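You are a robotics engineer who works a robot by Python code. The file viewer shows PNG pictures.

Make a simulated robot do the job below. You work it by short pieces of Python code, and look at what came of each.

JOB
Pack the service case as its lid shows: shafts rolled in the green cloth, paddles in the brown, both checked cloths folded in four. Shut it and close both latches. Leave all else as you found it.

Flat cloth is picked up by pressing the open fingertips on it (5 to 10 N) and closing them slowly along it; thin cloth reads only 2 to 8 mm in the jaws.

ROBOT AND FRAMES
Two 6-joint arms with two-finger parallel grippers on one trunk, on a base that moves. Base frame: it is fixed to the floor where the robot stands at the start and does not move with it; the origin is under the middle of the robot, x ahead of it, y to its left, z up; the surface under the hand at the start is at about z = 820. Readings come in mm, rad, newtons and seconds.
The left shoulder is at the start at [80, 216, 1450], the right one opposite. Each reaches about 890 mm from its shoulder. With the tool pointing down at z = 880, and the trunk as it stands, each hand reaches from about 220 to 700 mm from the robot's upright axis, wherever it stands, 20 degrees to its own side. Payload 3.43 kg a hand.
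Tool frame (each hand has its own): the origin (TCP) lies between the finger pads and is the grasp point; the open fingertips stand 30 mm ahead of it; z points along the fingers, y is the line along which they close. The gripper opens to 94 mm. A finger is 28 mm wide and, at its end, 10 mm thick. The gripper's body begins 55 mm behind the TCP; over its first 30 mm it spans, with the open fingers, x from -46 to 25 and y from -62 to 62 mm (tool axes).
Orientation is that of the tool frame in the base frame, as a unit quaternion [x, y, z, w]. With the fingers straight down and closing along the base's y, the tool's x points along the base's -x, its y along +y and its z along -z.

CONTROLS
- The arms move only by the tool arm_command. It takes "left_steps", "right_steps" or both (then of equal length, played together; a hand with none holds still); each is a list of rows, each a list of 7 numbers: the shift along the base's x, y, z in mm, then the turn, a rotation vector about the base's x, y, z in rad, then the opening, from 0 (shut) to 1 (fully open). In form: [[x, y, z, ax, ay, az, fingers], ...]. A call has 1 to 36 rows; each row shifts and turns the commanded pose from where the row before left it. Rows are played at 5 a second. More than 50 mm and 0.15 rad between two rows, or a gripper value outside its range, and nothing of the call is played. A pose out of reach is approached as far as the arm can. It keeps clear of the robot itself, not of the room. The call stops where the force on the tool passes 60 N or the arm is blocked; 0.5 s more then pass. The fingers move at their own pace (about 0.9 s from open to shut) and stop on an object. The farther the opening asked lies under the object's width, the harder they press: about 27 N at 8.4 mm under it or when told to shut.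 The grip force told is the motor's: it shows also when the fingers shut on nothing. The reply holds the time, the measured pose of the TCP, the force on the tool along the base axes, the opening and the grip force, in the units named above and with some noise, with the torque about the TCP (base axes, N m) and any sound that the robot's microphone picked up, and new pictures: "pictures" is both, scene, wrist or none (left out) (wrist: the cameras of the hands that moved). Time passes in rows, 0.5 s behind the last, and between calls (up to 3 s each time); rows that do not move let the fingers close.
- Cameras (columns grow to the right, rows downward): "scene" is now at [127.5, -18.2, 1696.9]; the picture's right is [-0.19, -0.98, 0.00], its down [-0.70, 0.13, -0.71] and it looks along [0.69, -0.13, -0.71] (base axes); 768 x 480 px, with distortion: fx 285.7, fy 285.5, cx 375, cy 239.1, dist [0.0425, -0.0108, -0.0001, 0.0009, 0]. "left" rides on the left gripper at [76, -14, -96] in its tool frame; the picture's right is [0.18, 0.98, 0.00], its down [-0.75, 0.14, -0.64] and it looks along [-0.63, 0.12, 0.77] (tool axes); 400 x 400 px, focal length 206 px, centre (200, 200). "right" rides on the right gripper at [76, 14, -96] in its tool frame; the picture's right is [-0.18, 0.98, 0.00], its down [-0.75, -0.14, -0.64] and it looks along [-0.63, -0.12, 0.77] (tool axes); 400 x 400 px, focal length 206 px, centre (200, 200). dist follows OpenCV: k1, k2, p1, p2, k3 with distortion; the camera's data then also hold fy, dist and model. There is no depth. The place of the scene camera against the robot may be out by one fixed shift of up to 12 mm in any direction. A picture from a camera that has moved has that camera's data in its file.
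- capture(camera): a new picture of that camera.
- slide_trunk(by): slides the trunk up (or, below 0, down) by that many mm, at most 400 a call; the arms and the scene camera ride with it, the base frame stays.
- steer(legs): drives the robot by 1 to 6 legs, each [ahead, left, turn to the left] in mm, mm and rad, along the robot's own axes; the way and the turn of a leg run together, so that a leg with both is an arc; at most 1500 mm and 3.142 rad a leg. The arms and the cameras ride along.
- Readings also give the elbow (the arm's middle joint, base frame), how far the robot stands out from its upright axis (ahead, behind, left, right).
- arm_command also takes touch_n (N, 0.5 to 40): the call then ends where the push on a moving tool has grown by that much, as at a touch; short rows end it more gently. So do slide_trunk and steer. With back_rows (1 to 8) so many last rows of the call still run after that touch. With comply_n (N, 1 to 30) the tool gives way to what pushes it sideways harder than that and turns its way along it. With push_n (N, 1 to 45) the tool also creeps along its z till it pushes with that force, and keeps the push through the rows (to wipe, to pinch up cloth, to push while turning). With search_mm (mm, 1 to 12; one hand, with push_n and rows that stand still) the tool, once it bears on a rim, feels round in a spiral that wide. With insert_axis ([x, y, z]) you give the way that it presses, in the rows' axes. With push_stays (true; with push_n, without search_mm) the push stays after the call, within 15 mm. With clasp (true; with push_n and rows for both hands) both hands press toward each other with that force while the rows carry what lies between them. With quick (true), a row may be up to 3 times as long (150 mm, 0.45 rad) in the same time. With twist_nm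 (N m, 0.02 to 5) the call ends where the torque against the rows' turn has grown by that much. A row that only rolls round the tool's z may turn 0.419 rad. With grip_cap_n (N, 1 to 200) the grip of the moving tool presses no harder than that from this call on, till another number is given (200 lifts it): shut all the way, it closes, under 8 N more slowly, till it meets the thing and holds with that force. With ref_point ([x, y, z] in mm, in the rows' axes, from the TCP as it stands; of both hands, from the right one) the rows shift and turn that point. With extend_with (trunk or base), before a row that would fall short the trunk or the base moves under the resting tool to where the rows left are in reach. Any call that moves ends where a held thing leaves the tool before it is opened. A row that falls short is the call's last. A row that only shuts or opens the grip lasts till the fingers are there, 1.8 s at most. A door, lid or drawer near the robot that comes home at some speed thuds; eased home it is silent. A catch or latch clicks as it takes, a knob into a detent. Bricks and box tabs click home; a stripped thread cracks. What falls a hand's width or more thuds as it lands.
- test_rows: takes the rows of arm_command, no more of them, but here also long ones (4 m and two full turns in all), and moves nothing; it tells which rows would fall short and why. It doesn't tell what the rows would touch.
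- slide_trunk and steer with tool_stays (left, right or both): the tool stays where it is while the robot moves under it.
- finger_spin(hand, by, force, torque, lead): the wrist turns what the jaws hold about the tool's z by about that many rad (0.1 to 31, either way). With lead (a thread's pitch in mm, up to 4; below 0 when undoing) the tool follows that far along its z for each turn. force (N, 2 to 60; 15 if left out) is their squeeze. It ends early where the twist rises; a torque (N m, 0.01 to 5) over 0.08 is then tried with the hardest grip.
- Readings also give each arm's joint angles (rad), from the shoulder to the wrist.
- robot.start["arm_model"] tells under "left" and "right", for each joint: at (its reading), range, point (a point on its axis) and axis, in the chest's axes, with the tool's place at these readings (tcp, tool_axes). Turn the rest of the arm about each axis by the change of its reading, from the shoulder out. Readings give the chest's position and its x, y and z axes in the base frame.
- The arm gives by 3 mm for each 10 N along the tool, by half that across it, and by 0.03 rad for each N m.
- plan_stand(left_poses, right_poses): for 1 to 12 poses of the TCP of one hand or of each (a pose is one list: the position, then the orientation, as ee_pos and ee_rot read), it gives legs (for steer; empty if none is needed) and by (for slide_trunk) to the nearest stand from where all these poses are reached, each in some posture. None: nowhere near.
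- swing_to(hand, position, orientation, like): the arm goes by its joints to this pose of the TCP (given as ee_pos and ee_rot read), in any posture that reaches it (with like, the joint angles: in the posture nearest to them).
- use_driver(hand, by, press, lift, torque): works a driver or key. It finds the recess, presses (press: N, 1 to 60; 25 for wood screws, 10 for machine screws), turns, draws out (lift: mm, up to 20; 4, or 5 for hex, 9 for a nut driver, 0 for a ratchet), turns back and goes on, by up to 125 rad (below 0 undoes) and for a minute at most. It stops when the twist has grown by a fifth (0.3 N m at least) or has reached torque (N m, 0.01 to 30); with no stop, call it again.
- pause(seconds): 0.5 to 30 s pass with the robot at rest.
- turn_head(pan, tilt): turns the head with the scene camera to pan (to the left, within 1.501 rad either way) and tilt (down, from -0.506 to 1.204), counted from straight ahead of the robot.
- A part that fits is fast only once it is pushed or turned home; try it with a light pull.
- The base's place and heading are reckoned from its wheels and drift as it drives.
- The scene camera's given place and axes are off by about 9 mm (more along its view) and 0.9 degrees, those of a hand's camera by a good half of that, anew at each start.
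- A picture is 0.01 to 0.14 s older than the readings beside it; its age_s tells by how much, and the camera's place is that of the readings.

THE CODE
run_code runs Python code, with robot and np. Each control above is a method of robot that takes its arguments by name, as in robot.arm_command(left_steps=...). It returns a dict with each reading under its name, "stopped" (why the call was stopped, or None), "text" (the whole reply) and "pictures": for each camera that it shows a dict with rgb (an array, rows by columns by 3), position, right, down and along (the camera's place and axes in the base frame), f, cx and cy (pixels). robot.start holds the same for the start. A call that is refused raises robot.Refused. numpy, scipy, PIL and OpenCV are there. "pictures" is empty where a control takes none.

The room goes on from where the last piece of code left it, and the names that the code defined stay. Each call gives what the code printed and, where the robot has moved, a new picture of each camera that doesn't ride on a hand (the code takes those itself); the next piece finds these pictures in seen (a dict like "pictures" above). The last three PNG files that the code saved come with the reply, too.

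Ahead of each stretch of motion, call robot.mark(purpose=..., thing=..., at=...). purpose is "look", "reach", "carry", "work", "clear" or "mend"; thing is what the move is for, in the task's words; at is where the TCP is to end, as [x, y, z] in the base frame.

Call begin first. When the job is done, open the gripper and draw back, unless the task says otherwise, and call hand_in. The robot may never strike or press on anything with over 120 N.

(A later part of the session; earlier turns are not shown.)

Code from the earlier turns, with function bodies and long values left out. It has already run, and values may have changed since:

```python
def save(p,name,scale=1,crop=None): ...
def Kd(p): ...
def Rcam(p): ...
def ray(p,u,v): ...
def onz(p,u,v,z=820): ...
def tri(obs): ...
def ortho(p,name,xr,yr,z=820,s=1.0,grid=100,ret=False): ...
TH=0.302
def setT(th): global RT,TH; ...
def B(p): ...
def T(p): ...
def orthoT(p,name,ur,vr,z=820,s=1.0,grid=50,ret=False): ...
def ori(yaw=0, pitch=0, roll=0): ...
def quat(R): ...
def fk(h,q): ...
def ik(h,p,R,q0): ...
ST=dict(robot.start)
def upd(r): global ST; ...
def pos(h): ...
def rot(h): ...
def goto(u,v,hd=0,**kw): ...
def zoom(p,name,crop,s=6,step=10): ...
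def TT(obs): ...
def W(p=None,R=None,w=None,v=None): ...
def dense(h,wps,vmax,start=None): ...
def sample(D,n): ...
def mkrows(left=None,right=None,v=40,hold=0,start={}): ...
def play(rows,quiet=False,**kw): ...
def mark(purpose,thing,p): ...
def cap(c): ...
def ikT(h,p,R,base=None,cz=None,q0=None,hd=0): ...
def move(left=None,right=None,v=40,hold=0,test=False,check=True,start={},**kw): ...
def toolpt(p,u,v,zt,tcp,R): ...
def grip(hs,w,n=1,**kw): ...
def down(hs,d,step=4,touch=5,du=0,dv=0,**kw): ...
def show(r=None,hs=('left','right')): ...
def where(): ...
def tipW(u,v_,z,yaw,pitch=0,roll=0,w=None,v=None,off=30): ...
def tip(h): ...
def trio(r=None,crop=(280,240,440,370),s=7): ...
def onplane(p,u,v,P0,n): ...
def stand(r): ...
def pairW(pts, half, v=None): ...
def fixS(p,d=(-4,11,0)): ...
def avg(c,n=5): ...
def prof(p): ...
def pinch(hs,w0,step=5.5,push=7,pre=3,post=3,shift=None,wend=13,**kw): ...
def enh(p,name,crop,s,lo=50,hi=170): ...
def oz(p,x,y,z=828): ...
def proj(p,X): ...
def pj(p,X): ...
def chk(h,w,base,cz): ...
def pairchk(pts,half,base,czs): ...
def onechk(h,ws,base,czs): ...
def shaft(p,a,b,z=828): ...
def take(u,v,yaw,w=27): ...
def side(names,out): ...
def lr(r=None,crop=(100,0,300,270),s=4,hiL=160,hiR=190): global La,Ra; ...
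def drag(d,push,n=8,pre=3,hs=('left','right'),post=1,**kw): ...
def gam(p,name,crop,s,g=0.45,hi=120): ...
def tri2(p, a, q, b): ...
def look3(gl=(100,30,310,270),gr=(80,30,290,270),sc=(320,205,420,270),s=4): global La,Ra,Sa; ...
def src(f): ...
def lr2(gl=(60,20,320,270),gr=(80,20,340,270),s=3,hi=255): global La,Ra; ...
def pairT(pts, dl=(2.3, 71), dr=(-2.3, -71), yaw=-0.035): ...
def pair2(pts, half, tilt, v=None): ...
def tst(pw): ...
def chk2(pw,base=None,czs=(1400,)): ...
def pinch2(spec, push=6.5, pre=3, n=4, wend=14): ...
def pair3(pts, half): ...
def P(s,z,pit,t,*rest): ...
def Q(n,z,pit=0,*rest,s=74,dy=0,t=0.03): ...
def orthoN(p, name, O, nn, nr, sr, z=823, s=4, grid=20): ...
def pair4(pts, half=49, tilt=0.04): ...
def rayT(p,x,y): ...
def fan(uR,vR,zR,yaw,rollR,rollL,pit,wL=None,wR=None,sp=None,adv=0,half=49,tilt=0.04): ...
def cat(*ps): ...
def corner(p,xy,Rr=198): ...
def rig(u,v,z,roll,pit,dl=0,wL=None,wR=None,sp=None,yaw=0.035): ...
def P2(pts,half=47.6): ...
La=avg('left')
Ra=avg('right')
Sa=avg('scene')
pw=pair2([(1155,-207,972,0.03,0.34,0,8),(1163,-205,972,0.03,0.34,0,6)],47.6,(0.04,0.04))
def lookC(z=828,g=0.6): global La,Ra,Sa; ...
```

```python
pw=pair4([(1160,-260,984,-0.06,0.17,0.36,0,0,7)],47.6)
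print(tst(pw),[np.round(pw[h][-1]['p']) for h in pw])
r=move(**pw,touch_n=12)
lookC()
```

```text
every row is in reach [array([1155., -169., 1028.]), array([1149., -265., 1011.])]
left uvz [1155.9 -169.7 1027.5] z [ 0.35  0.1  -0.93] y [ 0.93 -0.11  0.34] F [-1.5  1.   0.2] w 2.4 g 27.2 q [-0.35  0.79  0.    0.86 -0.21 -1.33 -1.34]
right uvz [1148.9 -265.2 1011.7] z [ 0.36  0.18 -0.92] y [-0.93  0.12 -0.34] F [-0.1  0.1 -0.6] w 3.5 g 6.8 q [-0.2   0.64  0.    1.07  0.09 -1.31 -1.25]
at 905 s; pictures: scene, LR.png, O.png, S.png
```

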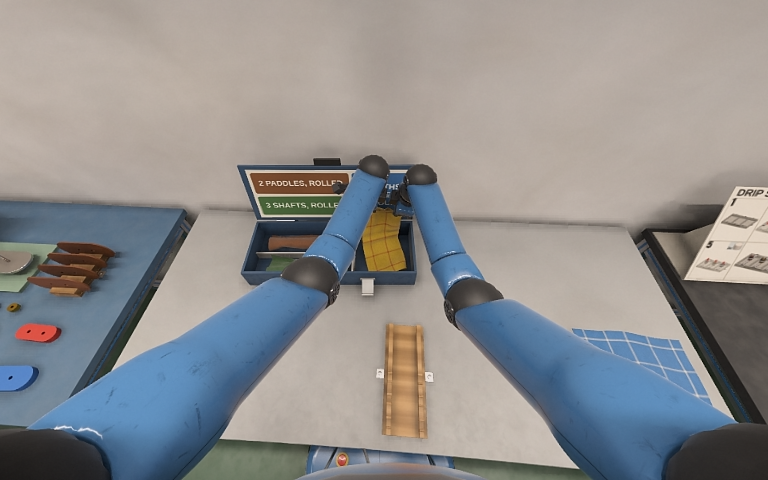

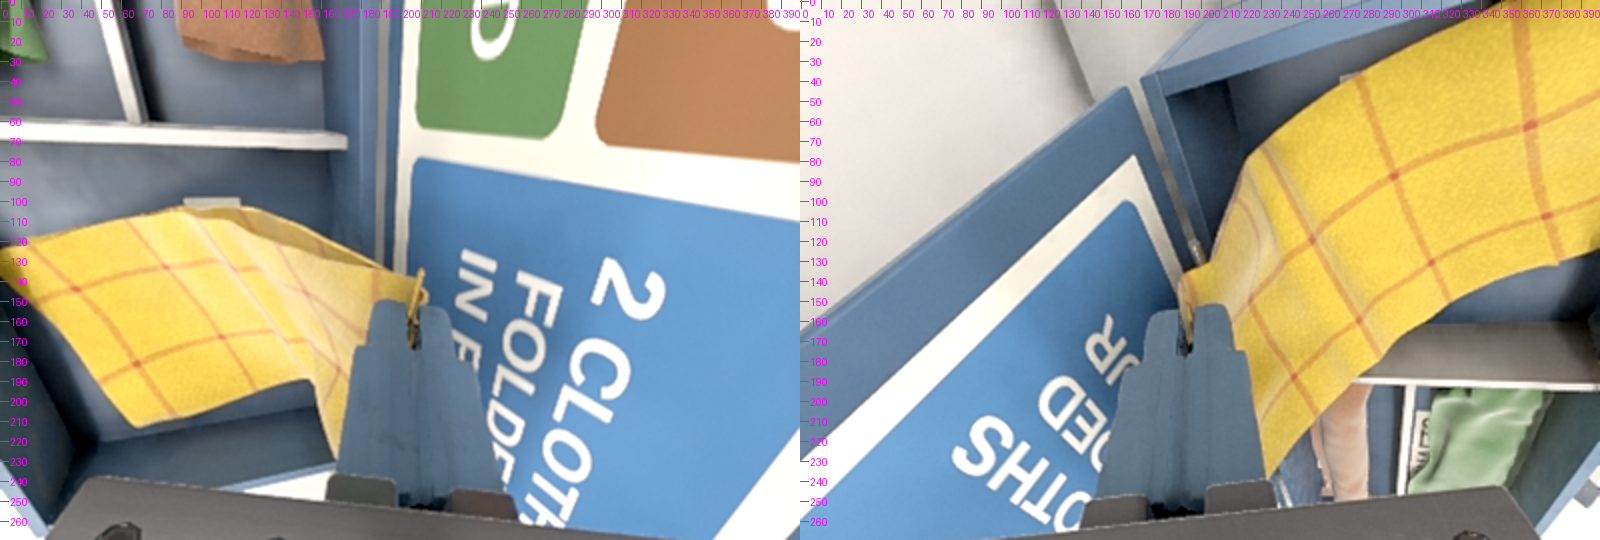

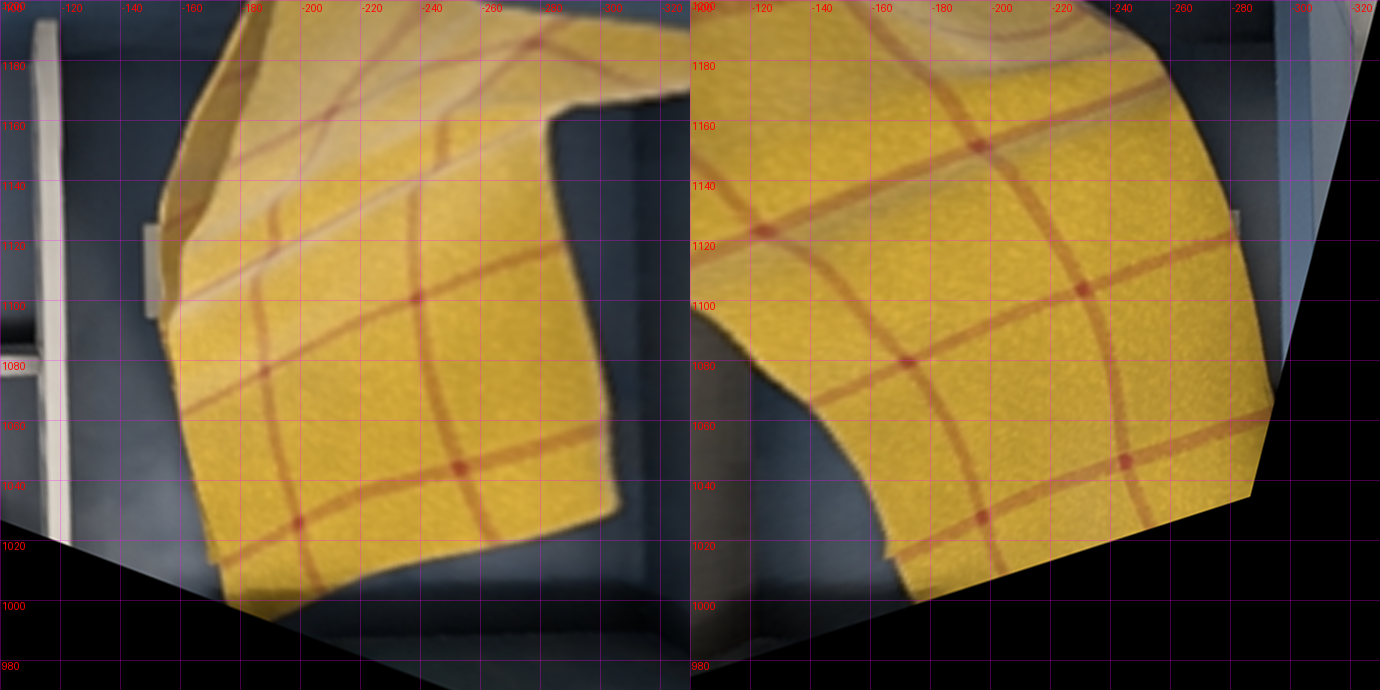

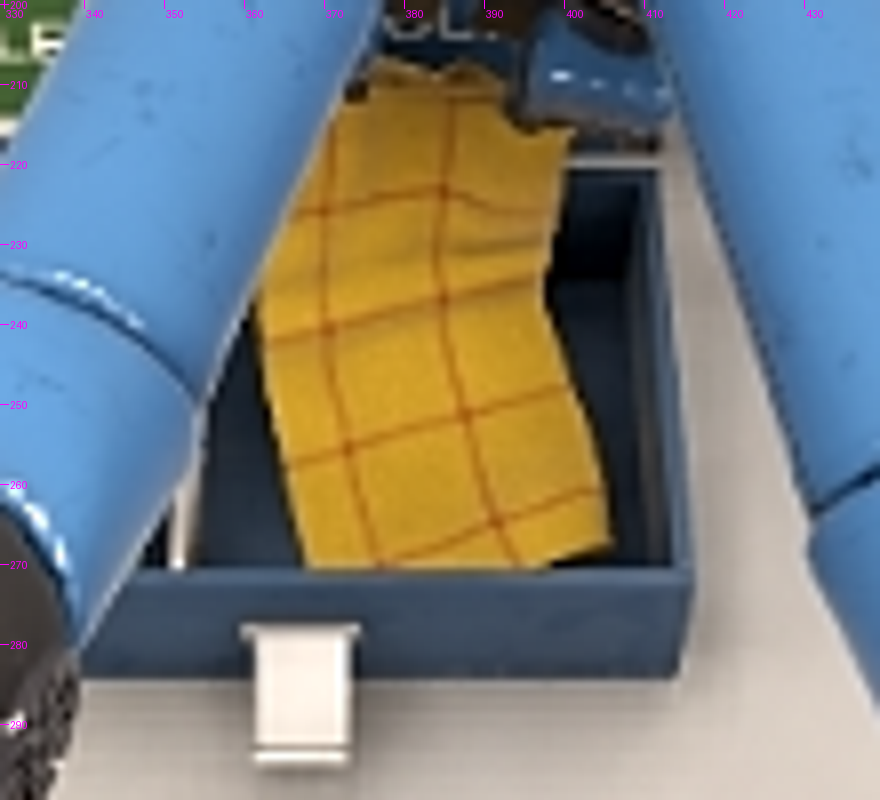

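```python
pw=pair2([(1152,-208,955,0.18,0.28,0,14),(1115,-218,925,0.26,0.2,0,16),(1077,-231,886,0.26,0.1,0,16),(1047,-240,852,0.24,0.04,0,12)],47.6,(0.04,0.04))
print(tst(pw))
mark('work','checked cloths',pw['right'][-1]['p'])
r=move(**pw,touch_n=10)
lookC()
```

```text
every row is in reach
left uvz [1033.9 -192.7  881.9] z [ 0.05 -0.03 -1.  ] y [0.97 0.24 0.04] F [ 0.5 -1.6  1.9] w 2.4 g 27.5 q [-0.38  0.63  0.    0.74  0.01 -1.31 -0.99]
right uvz [1057.  -287.6  881.9] z [ 0.04  0.05 -1.  ] y [-0.97 -0.23 -0.05] F [ 0.8  0.9 -0.5] w 3.5 g 7.6 q [-0.22  0.61  0.    0.76  0.04 -1.32 -1.56]
at 913 s; pictures: scene, LR.png, O.png, S.png
```

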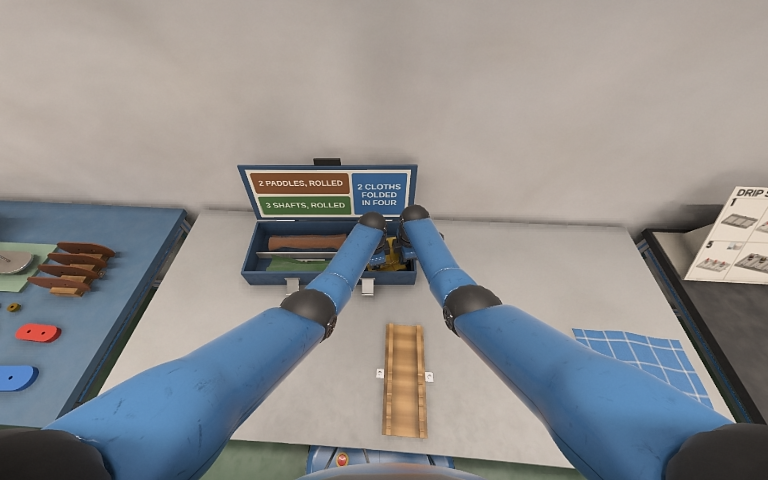

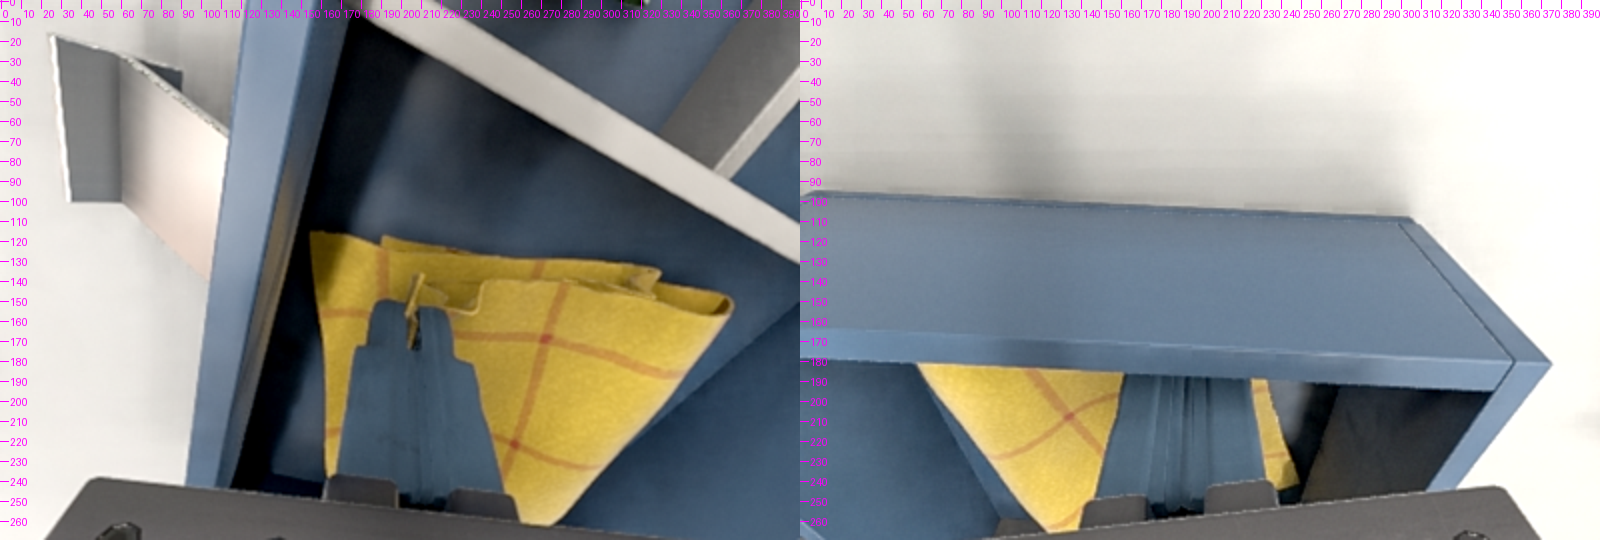

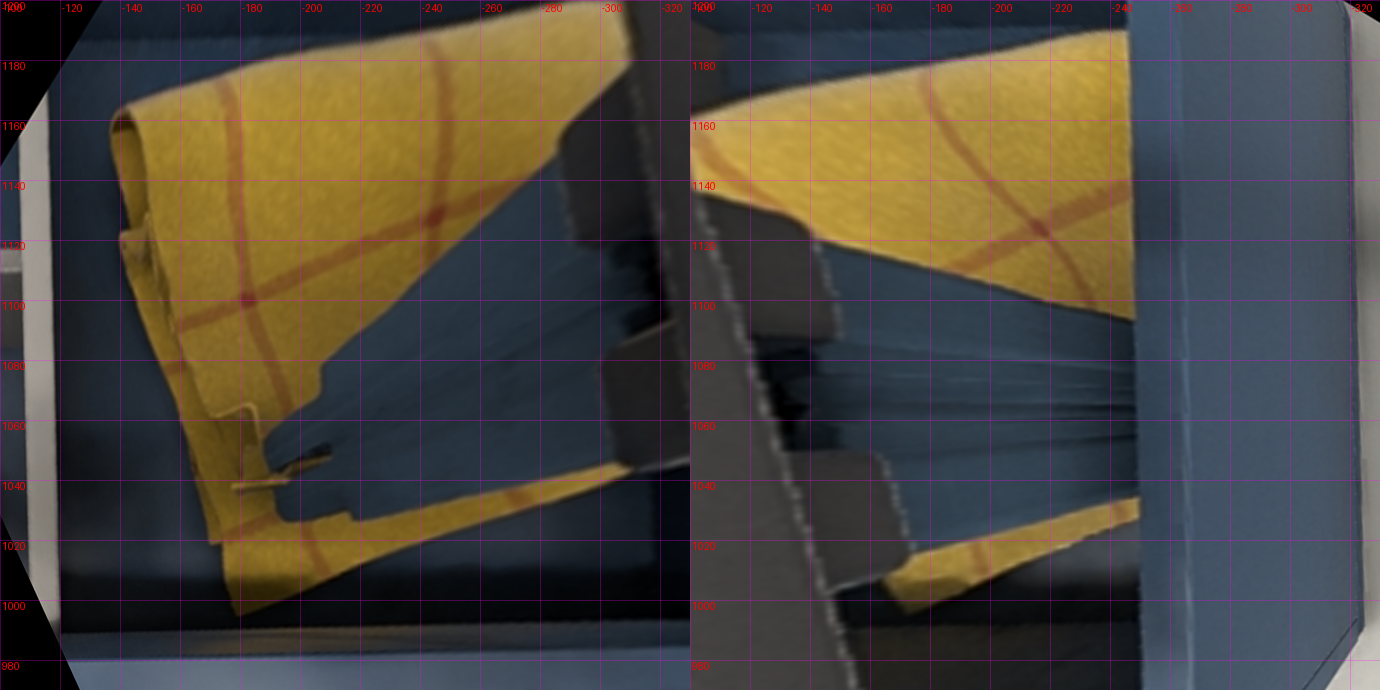

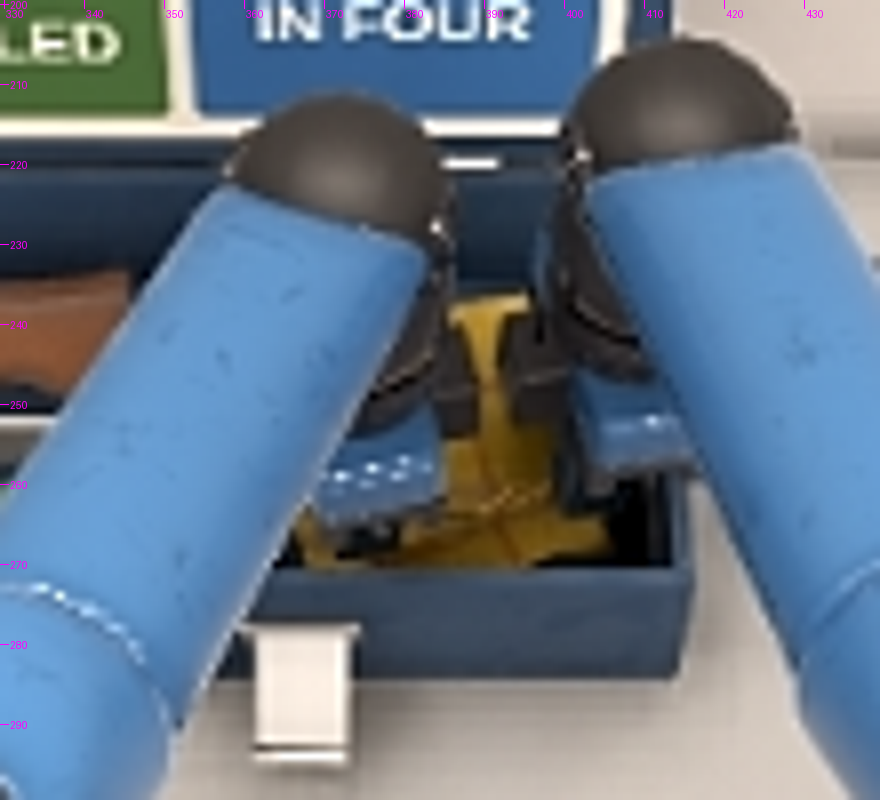

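```python
pw=pair2([(1048,-241,836,0.25,0.03,0,7),(1047,-241,835.5,0.25,0.03,14,0.5),(1039,-242,838,0.25,0.02,20,3),(1037,-242,865,0.25,0.02,20,12),(1040,-236,925,0.2,0.1,20,25)],47.6,(0.04,0.04))
print(tst(pw))
mark('clear','checked cloths',pw['right'][-1]['p'])
r=move(**pw,touch_n=10)
lookC(832)
```

```text
every row is in reach
left uvz [1027.3 -188.4  955.3] z [ 0.1  -0.03 -0.99] y [0.98 0.19 0.1 ] F [ 0.1 -0.3 -1.5] w 18.9 g 0.0 q [-0.38  0.5   0.    1.18 -0.01 -1.57 -1.03]
right uvz [1046.8 -284.6  955.2] z [ 0.09  0.06 -0.99] y [-0.98 -0.19 -0.09] F [-0.9 -0.8  1.2] w 21.0 g 0.0 q [-0.23  0.49  0.    1.2   0.03 -1.59 -1.5 ]
at 924 s; pictures: scene, LR.png, O.png, S.png
```

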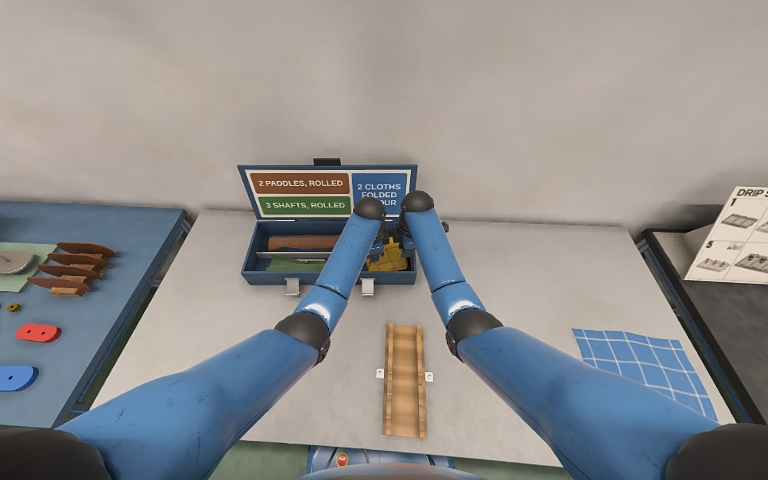

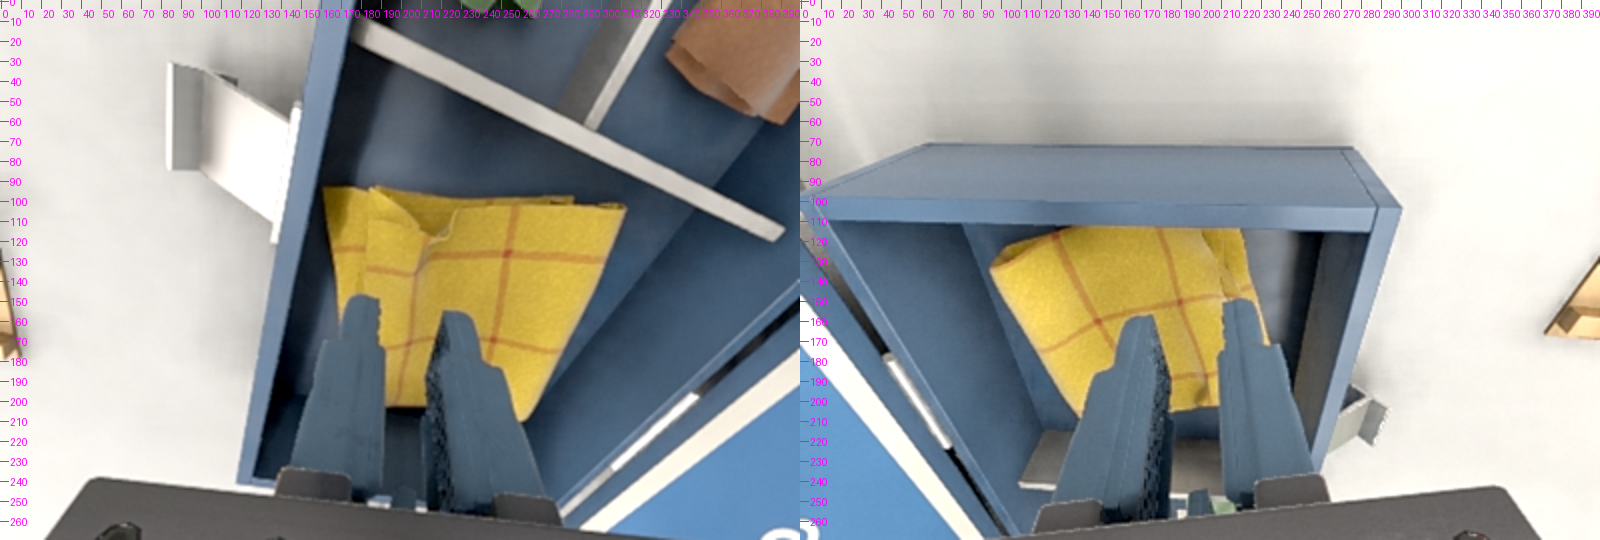

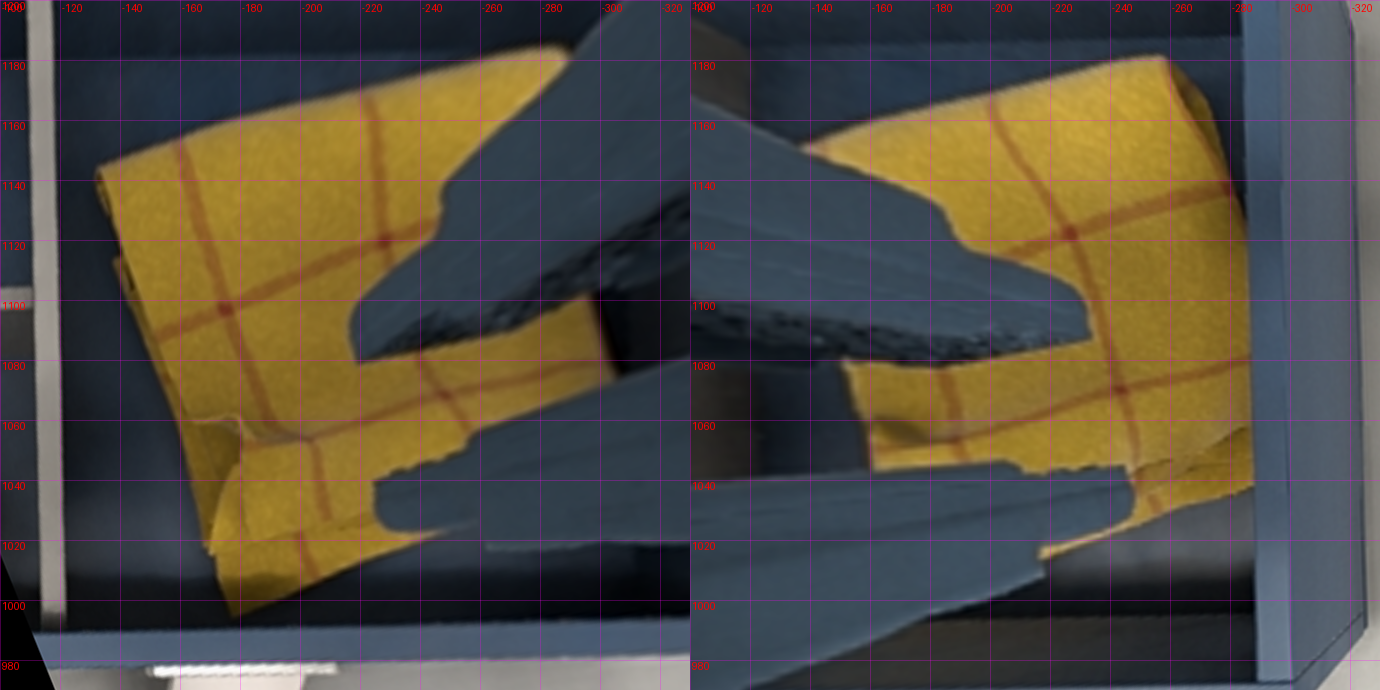

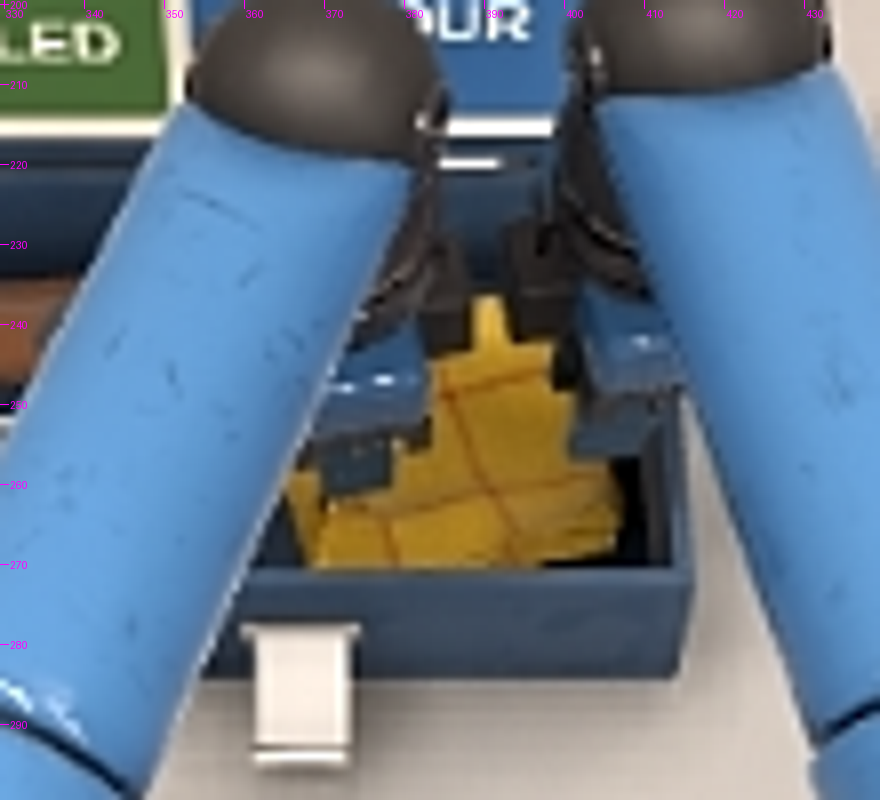

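```python
b=T(list(ST['robot x, y, heading'][:2])+[0]);print(b)
pw=pair2([(1000,-230,950,0.1,0.15,25,35)],60,(0.04,0.04))
pw2=pairW([(b[0]+435,b[1]+14,960,0.033,0.2,31,45)],205)
pw=cat(pw,pw2)
mark('clear','checked cloths',pw['right'][-1]['p'])
r=move(**pw)
Sa=avg('scene',10)
gam(Sa,'S.png',(235,205,425,300),7,0.8,200)
orthoT(fixS(Sa,(-8,11,0)),'O.png',(970,1200),(-330,-100),835,3,20)
orthoT(fixS(Sa),'B.png',(540,940),(-1130,-680),821,2,50)
```

```text
[ 438.97898198 -224.21271904    0.        ]
left uvz [861.3  -6.3 989.9] z [ 0.2   0.01 -0.98] y [0.98 0.03 0.2 ] F [ 0.7 -0.1 -2.3] w 30.8 g 0.1 q [-0.05 -0.09  0.    2.08 -0.01 -1.78 -1.53]
right uvz [ 874.9 -415.8  989.6] z [ 0.2   0.01 -0.98] y [-0.98 -0.04 -0.2 ] F [ 0.3 -1.  -0.6] w 30.1 g 0.1 q [-0.02 -0.09  0.    2.08 -0.   -1.79 -1.55]
at 927 s; pictures: scene, S.png, O.png, B.png
```

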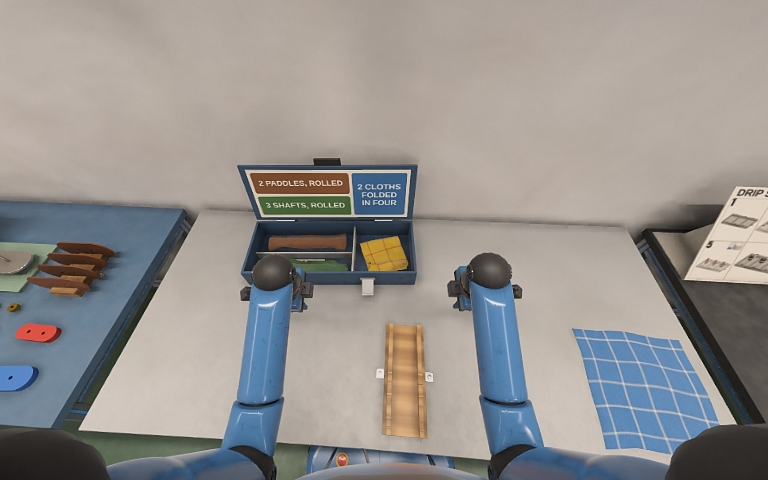

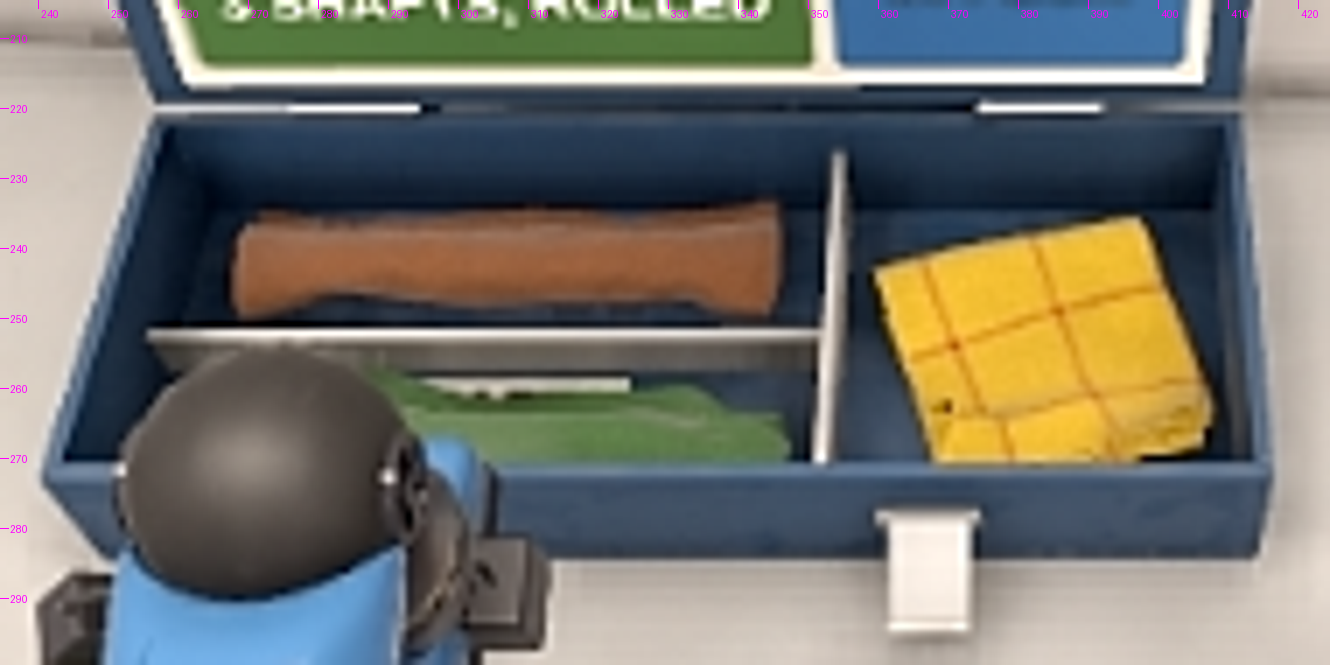

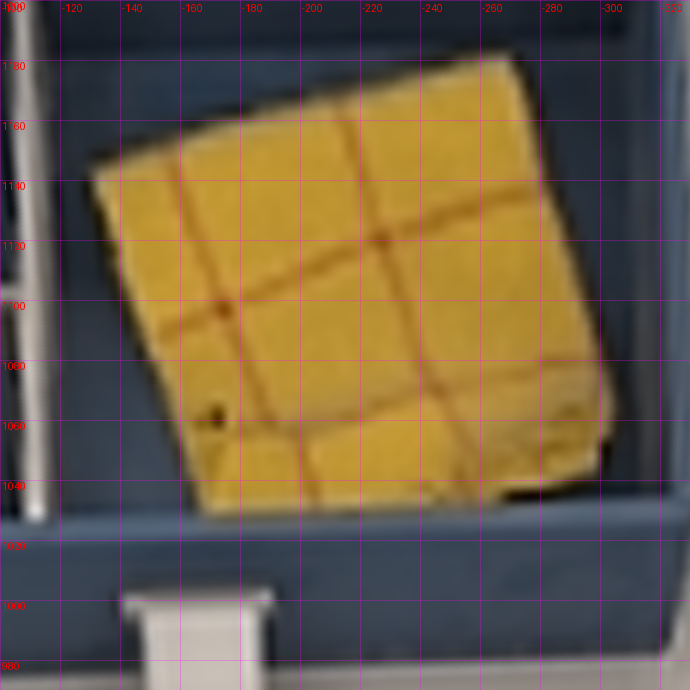

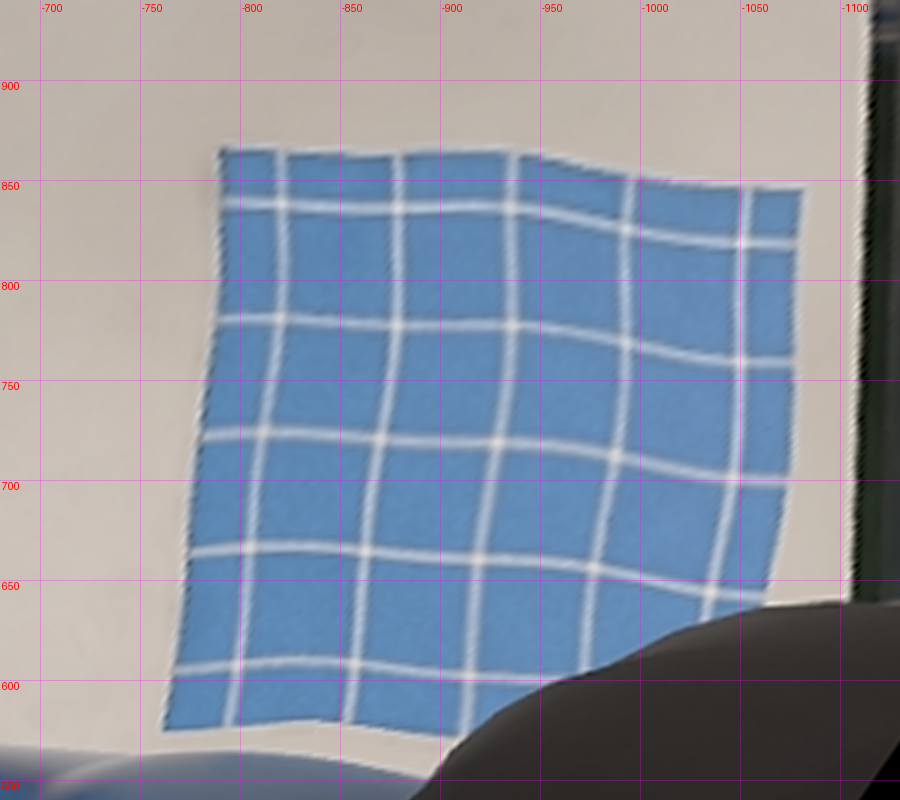

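```python
mark('reach','checked cloths',(720,-1020,990))
r=goto(288,-860,0.0)
show();print(T(list(ST['robot x, y, heading'][:2])+[0]),ST['robot x, y, heading'][2]-TH)
Sa=avg('scene',10);La=avg('left');Ra=avg('right')
orthoT(fixS(Sa),'B.png',(540,940),(-1130,-680),821,2,50)
orthoT(La,'L.png',(540,940),(-1130,-680),821,2,50);orthoT(Ra,'R.png',(540,940),(-1130,-680),821,2,50);side(['L.png','R.png'],'O.png')
```

```text
left uvz [ 715.2 -662.7  989.6] z [ 0.2   0.01 -0.98] y [0.98 0.   0.2 ] F [ 0.2 -0.8  0. ] w 30.8 g 0.1 q [-0.05 -0.09  0.    2.07 -0.01 -1.78 -1.53]
right uvz [  716.  -1072.    989.8] z [ 0.2  -0.   -0.98] y [-0.98 -0.   -0.2 ] F [-1.   0.4  1.5] w 30.1 g 0.1 q [-0.03 -0.09  0.    2.07 -0.01 -1.79 -1.55]
[ 285.55398445 -866.65410168    0.        ] 0.0030000000000000027
at 931 s; pictures: scene, B.png, O.png
```

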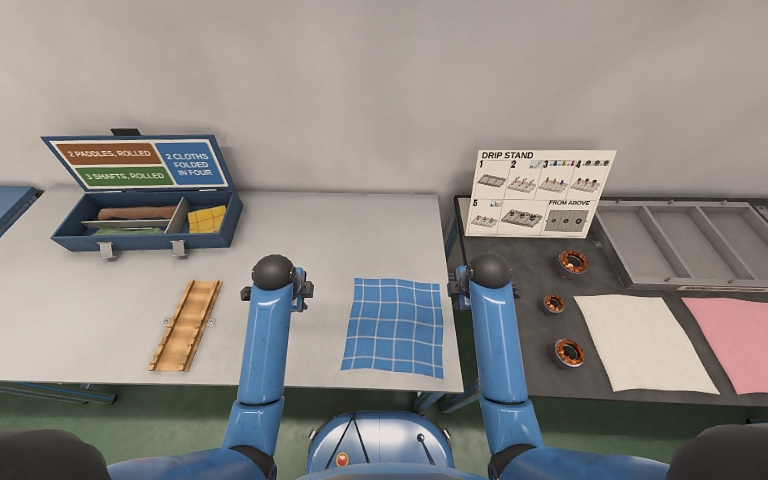

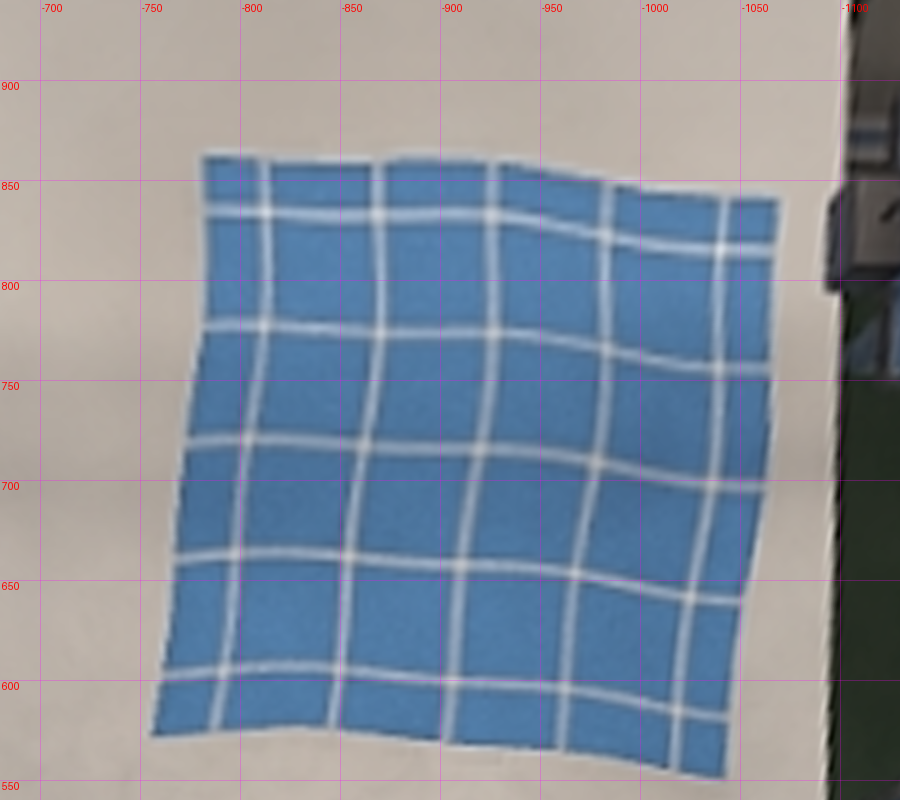

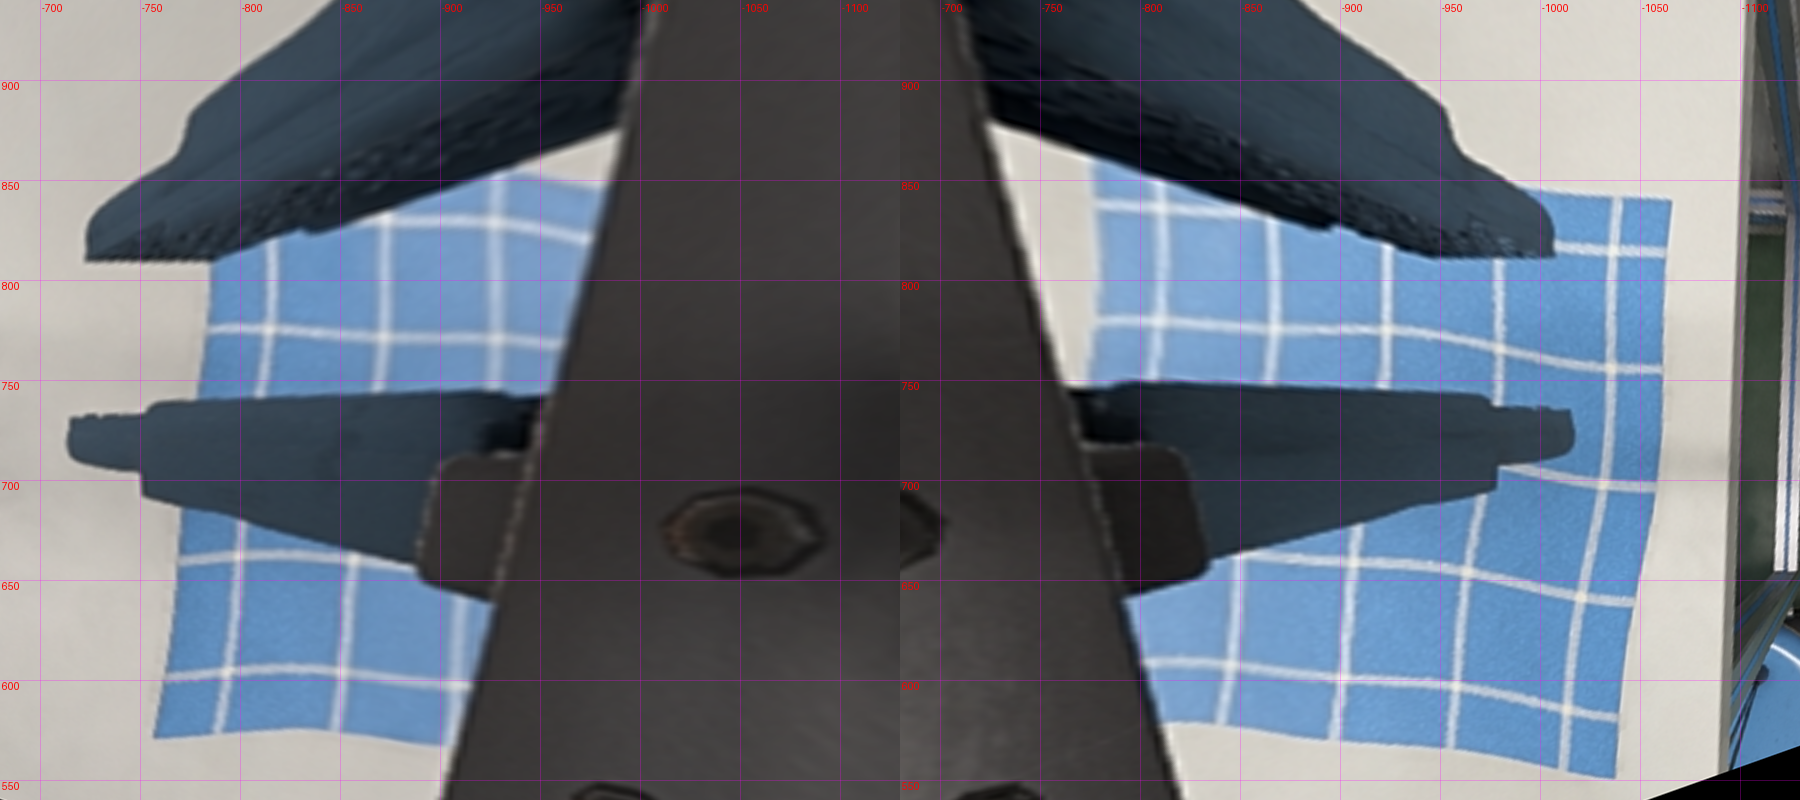

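```python
cB=np.array([705.5,-918.5]);yB=-0.097
ps=0.9;dd=np.array([np.cos(ps),np.sin(ps)])
S0=np.array([728.,-900.]);E0=S0+142*dd
pts=[(cB[0],cB[1],835,yB,0,(0,0)),(cB[0],cB[1],975,yB+0.15,0.25,(0,0)),(S0[0]-8*dd[0],S0[1]-8*dd[1],968,ps,0.2,(0.12,0)),(E0[0],E0[1],826,ps,0.0,(0.05,0))]
pw=pair3(pts,95)
print(tst(pw));chk2(pw,None,(1460,))
for h in pw: print(h,[np.round(w['p']) for w in pw[h]])
# scoop at the near-left end
Cs=E0-73*dd; nS=np.array([dd[1],-dd[0]]); sc=Cs-140*nS; print(Cs,sc)
pw=pair2([(sc[0],sc[1],822,ps-np.pi/2,0.05),(Cs[0],Cs[1],950,ps-np.pi/2,0.2),(820,-860,1125,0.0,0.55)],49,(0.04,0.04))
chk2(pw,None,(1460,))
```

```text
right hand would fall short: row 4 (row 4: the arm is stretched; short by 16.0 mm and 0.017 rad; the last pose is in reach with the trunk moved by -150.0 mm; with extend_with the robot looks for a place from which the rows are in reach)
1460  0.0(1.48,-1.58,-1.21)  0.0(1.65,-1.60,-1.27) |  0.0(2.05,-1.82,-1.00)  0.0(2.15,-1.78,-1.41) |  0.0(2.07,-1.89,-0.02)  0.0(1.78,-1.81,-2.23) |  0.0(1.50,-1.52,-0.48) 12.2(0.22,-1.03,-2.05)
left [array([ 715., -824.,  865.]), array([ 693., -824., 1004.]), array([ 642., -850.,  997.]), array([ 741., -729.,  856.])]
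right [array([  696., -1013.,   865.]), array([  703., -1014.,  1004.]), array([ 794., -970.,  997.]), array([ 891., -848.,  856.])]
[ 770.89108781 -845.95044324] [ 661.22532046 -758.92504768]
1460  0.0(1.63,-1.54,-2.08)  0.0(1.48,-1.50,-0.05) |  0.0(1.69,-1.73,-1.93)  0.0(1.78,-1.81,-0.37) |  0.0(2.15,-1.87,-1.26)  0.0(2.14,-1.87,-1.24)
at 931 s; pictures: scene
```

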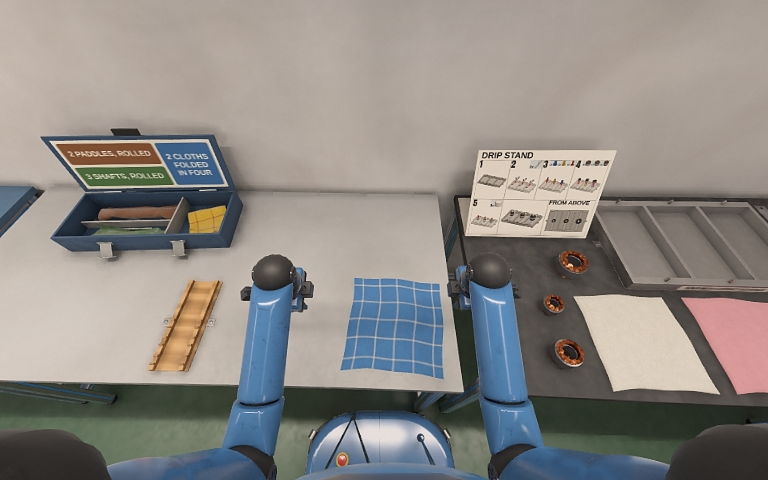

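```python
S0=np.array([704.,-920.]);E0=S0+142*dd
pts=[(cB[0],cB[1],835,yB,0,(0,0)),(cB[0],cB[1],975,yB+0.15,0.25,(0,0)),(S0[0]-8*dd[0],S0[1]-8*dd[1],968,ps,0.2,(0.15,0)),(E0[0],E0[1],826,ps,0.05,(0.05,-0.06)),(E0[0]+10,E0[1]+12,828,ps,0.05,(0.05,-0.06))]
pw=pair3(pts,95)
print(tst(pw));chk2(pw,None,(1460,))
Cs=E0-73*dd; sc=Cs-140*nS; print(Cs,sc)
pw=pair2([(sc[0],sc[1],822,ps-np.pi/2,0.05)],49,(0.04,0.04));print(tst(pw))
pw=pairW([(cB[0],cB[1],875,yB,0.04,31,45),(cB[0],cB[1],834,yB,0,31,20)],95)
mark('reach','checked cloths',pw['right'][-1]['p'])
r=move(**pw)
La=avg('left');Ra=avg('right')
gam(La,'L.png',(60,20,360,270),3,0.9,255);gam(Ra,'R.png',(40,20,340,270),3,0.9,255);side(['L.png','R.png'],'LR.png')
orthoT(La,'L.png',(660,780),(-900,-760),821.5,5,10);orthoT(Ra,'R.png',(640,760),(-1080,-940),821.5,5,10);side(['L.png','R.png'],'O.png')
```

```text
every row is in reach
1460  0.0(1.48,-1.58,-1.21)  0.0(1.65,-1.60,-1.27) |  0.0(2.05,-1.82,-1.00)  0.0(2.15,-1.78,-1.41) |  0.0(2.09,-1.88,0.08)  0.0(1.87,-1.83,-2.27) |  0.0(1.58,-1.51,-0.38)  0.0(0.72,-1.24,-2.04) |  0.0(1.57,-1.51,-0.42)  0.0(0.59,-1.18,-2.03)
[ 746.89108781 -865.95044324] [ 637.22532046 -778.92504768]
every row is in reach
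left uvz [ 715.2 -825.7  864.1] z [ 0. -0. -1.] y [ 1.  -0.1  0. ] F [ 1.4 -0.5 -1.5] w 30.8 g 0.1 q [-0.46  0.1   0.    1.48  0.   -1.58 -1.21]
right uvz [  696.9 -1014.3   863.7] z [-0.  0. -1.] y [-1.   0.1  0. ] F [-1.7 -0.7  1.8] w 30.1 g 0.1 q [-0.2  -0.05  0.    1.65  0.   -1.6  -1.27]
at 933 s; pictures: scene, LR.png, O.png
```

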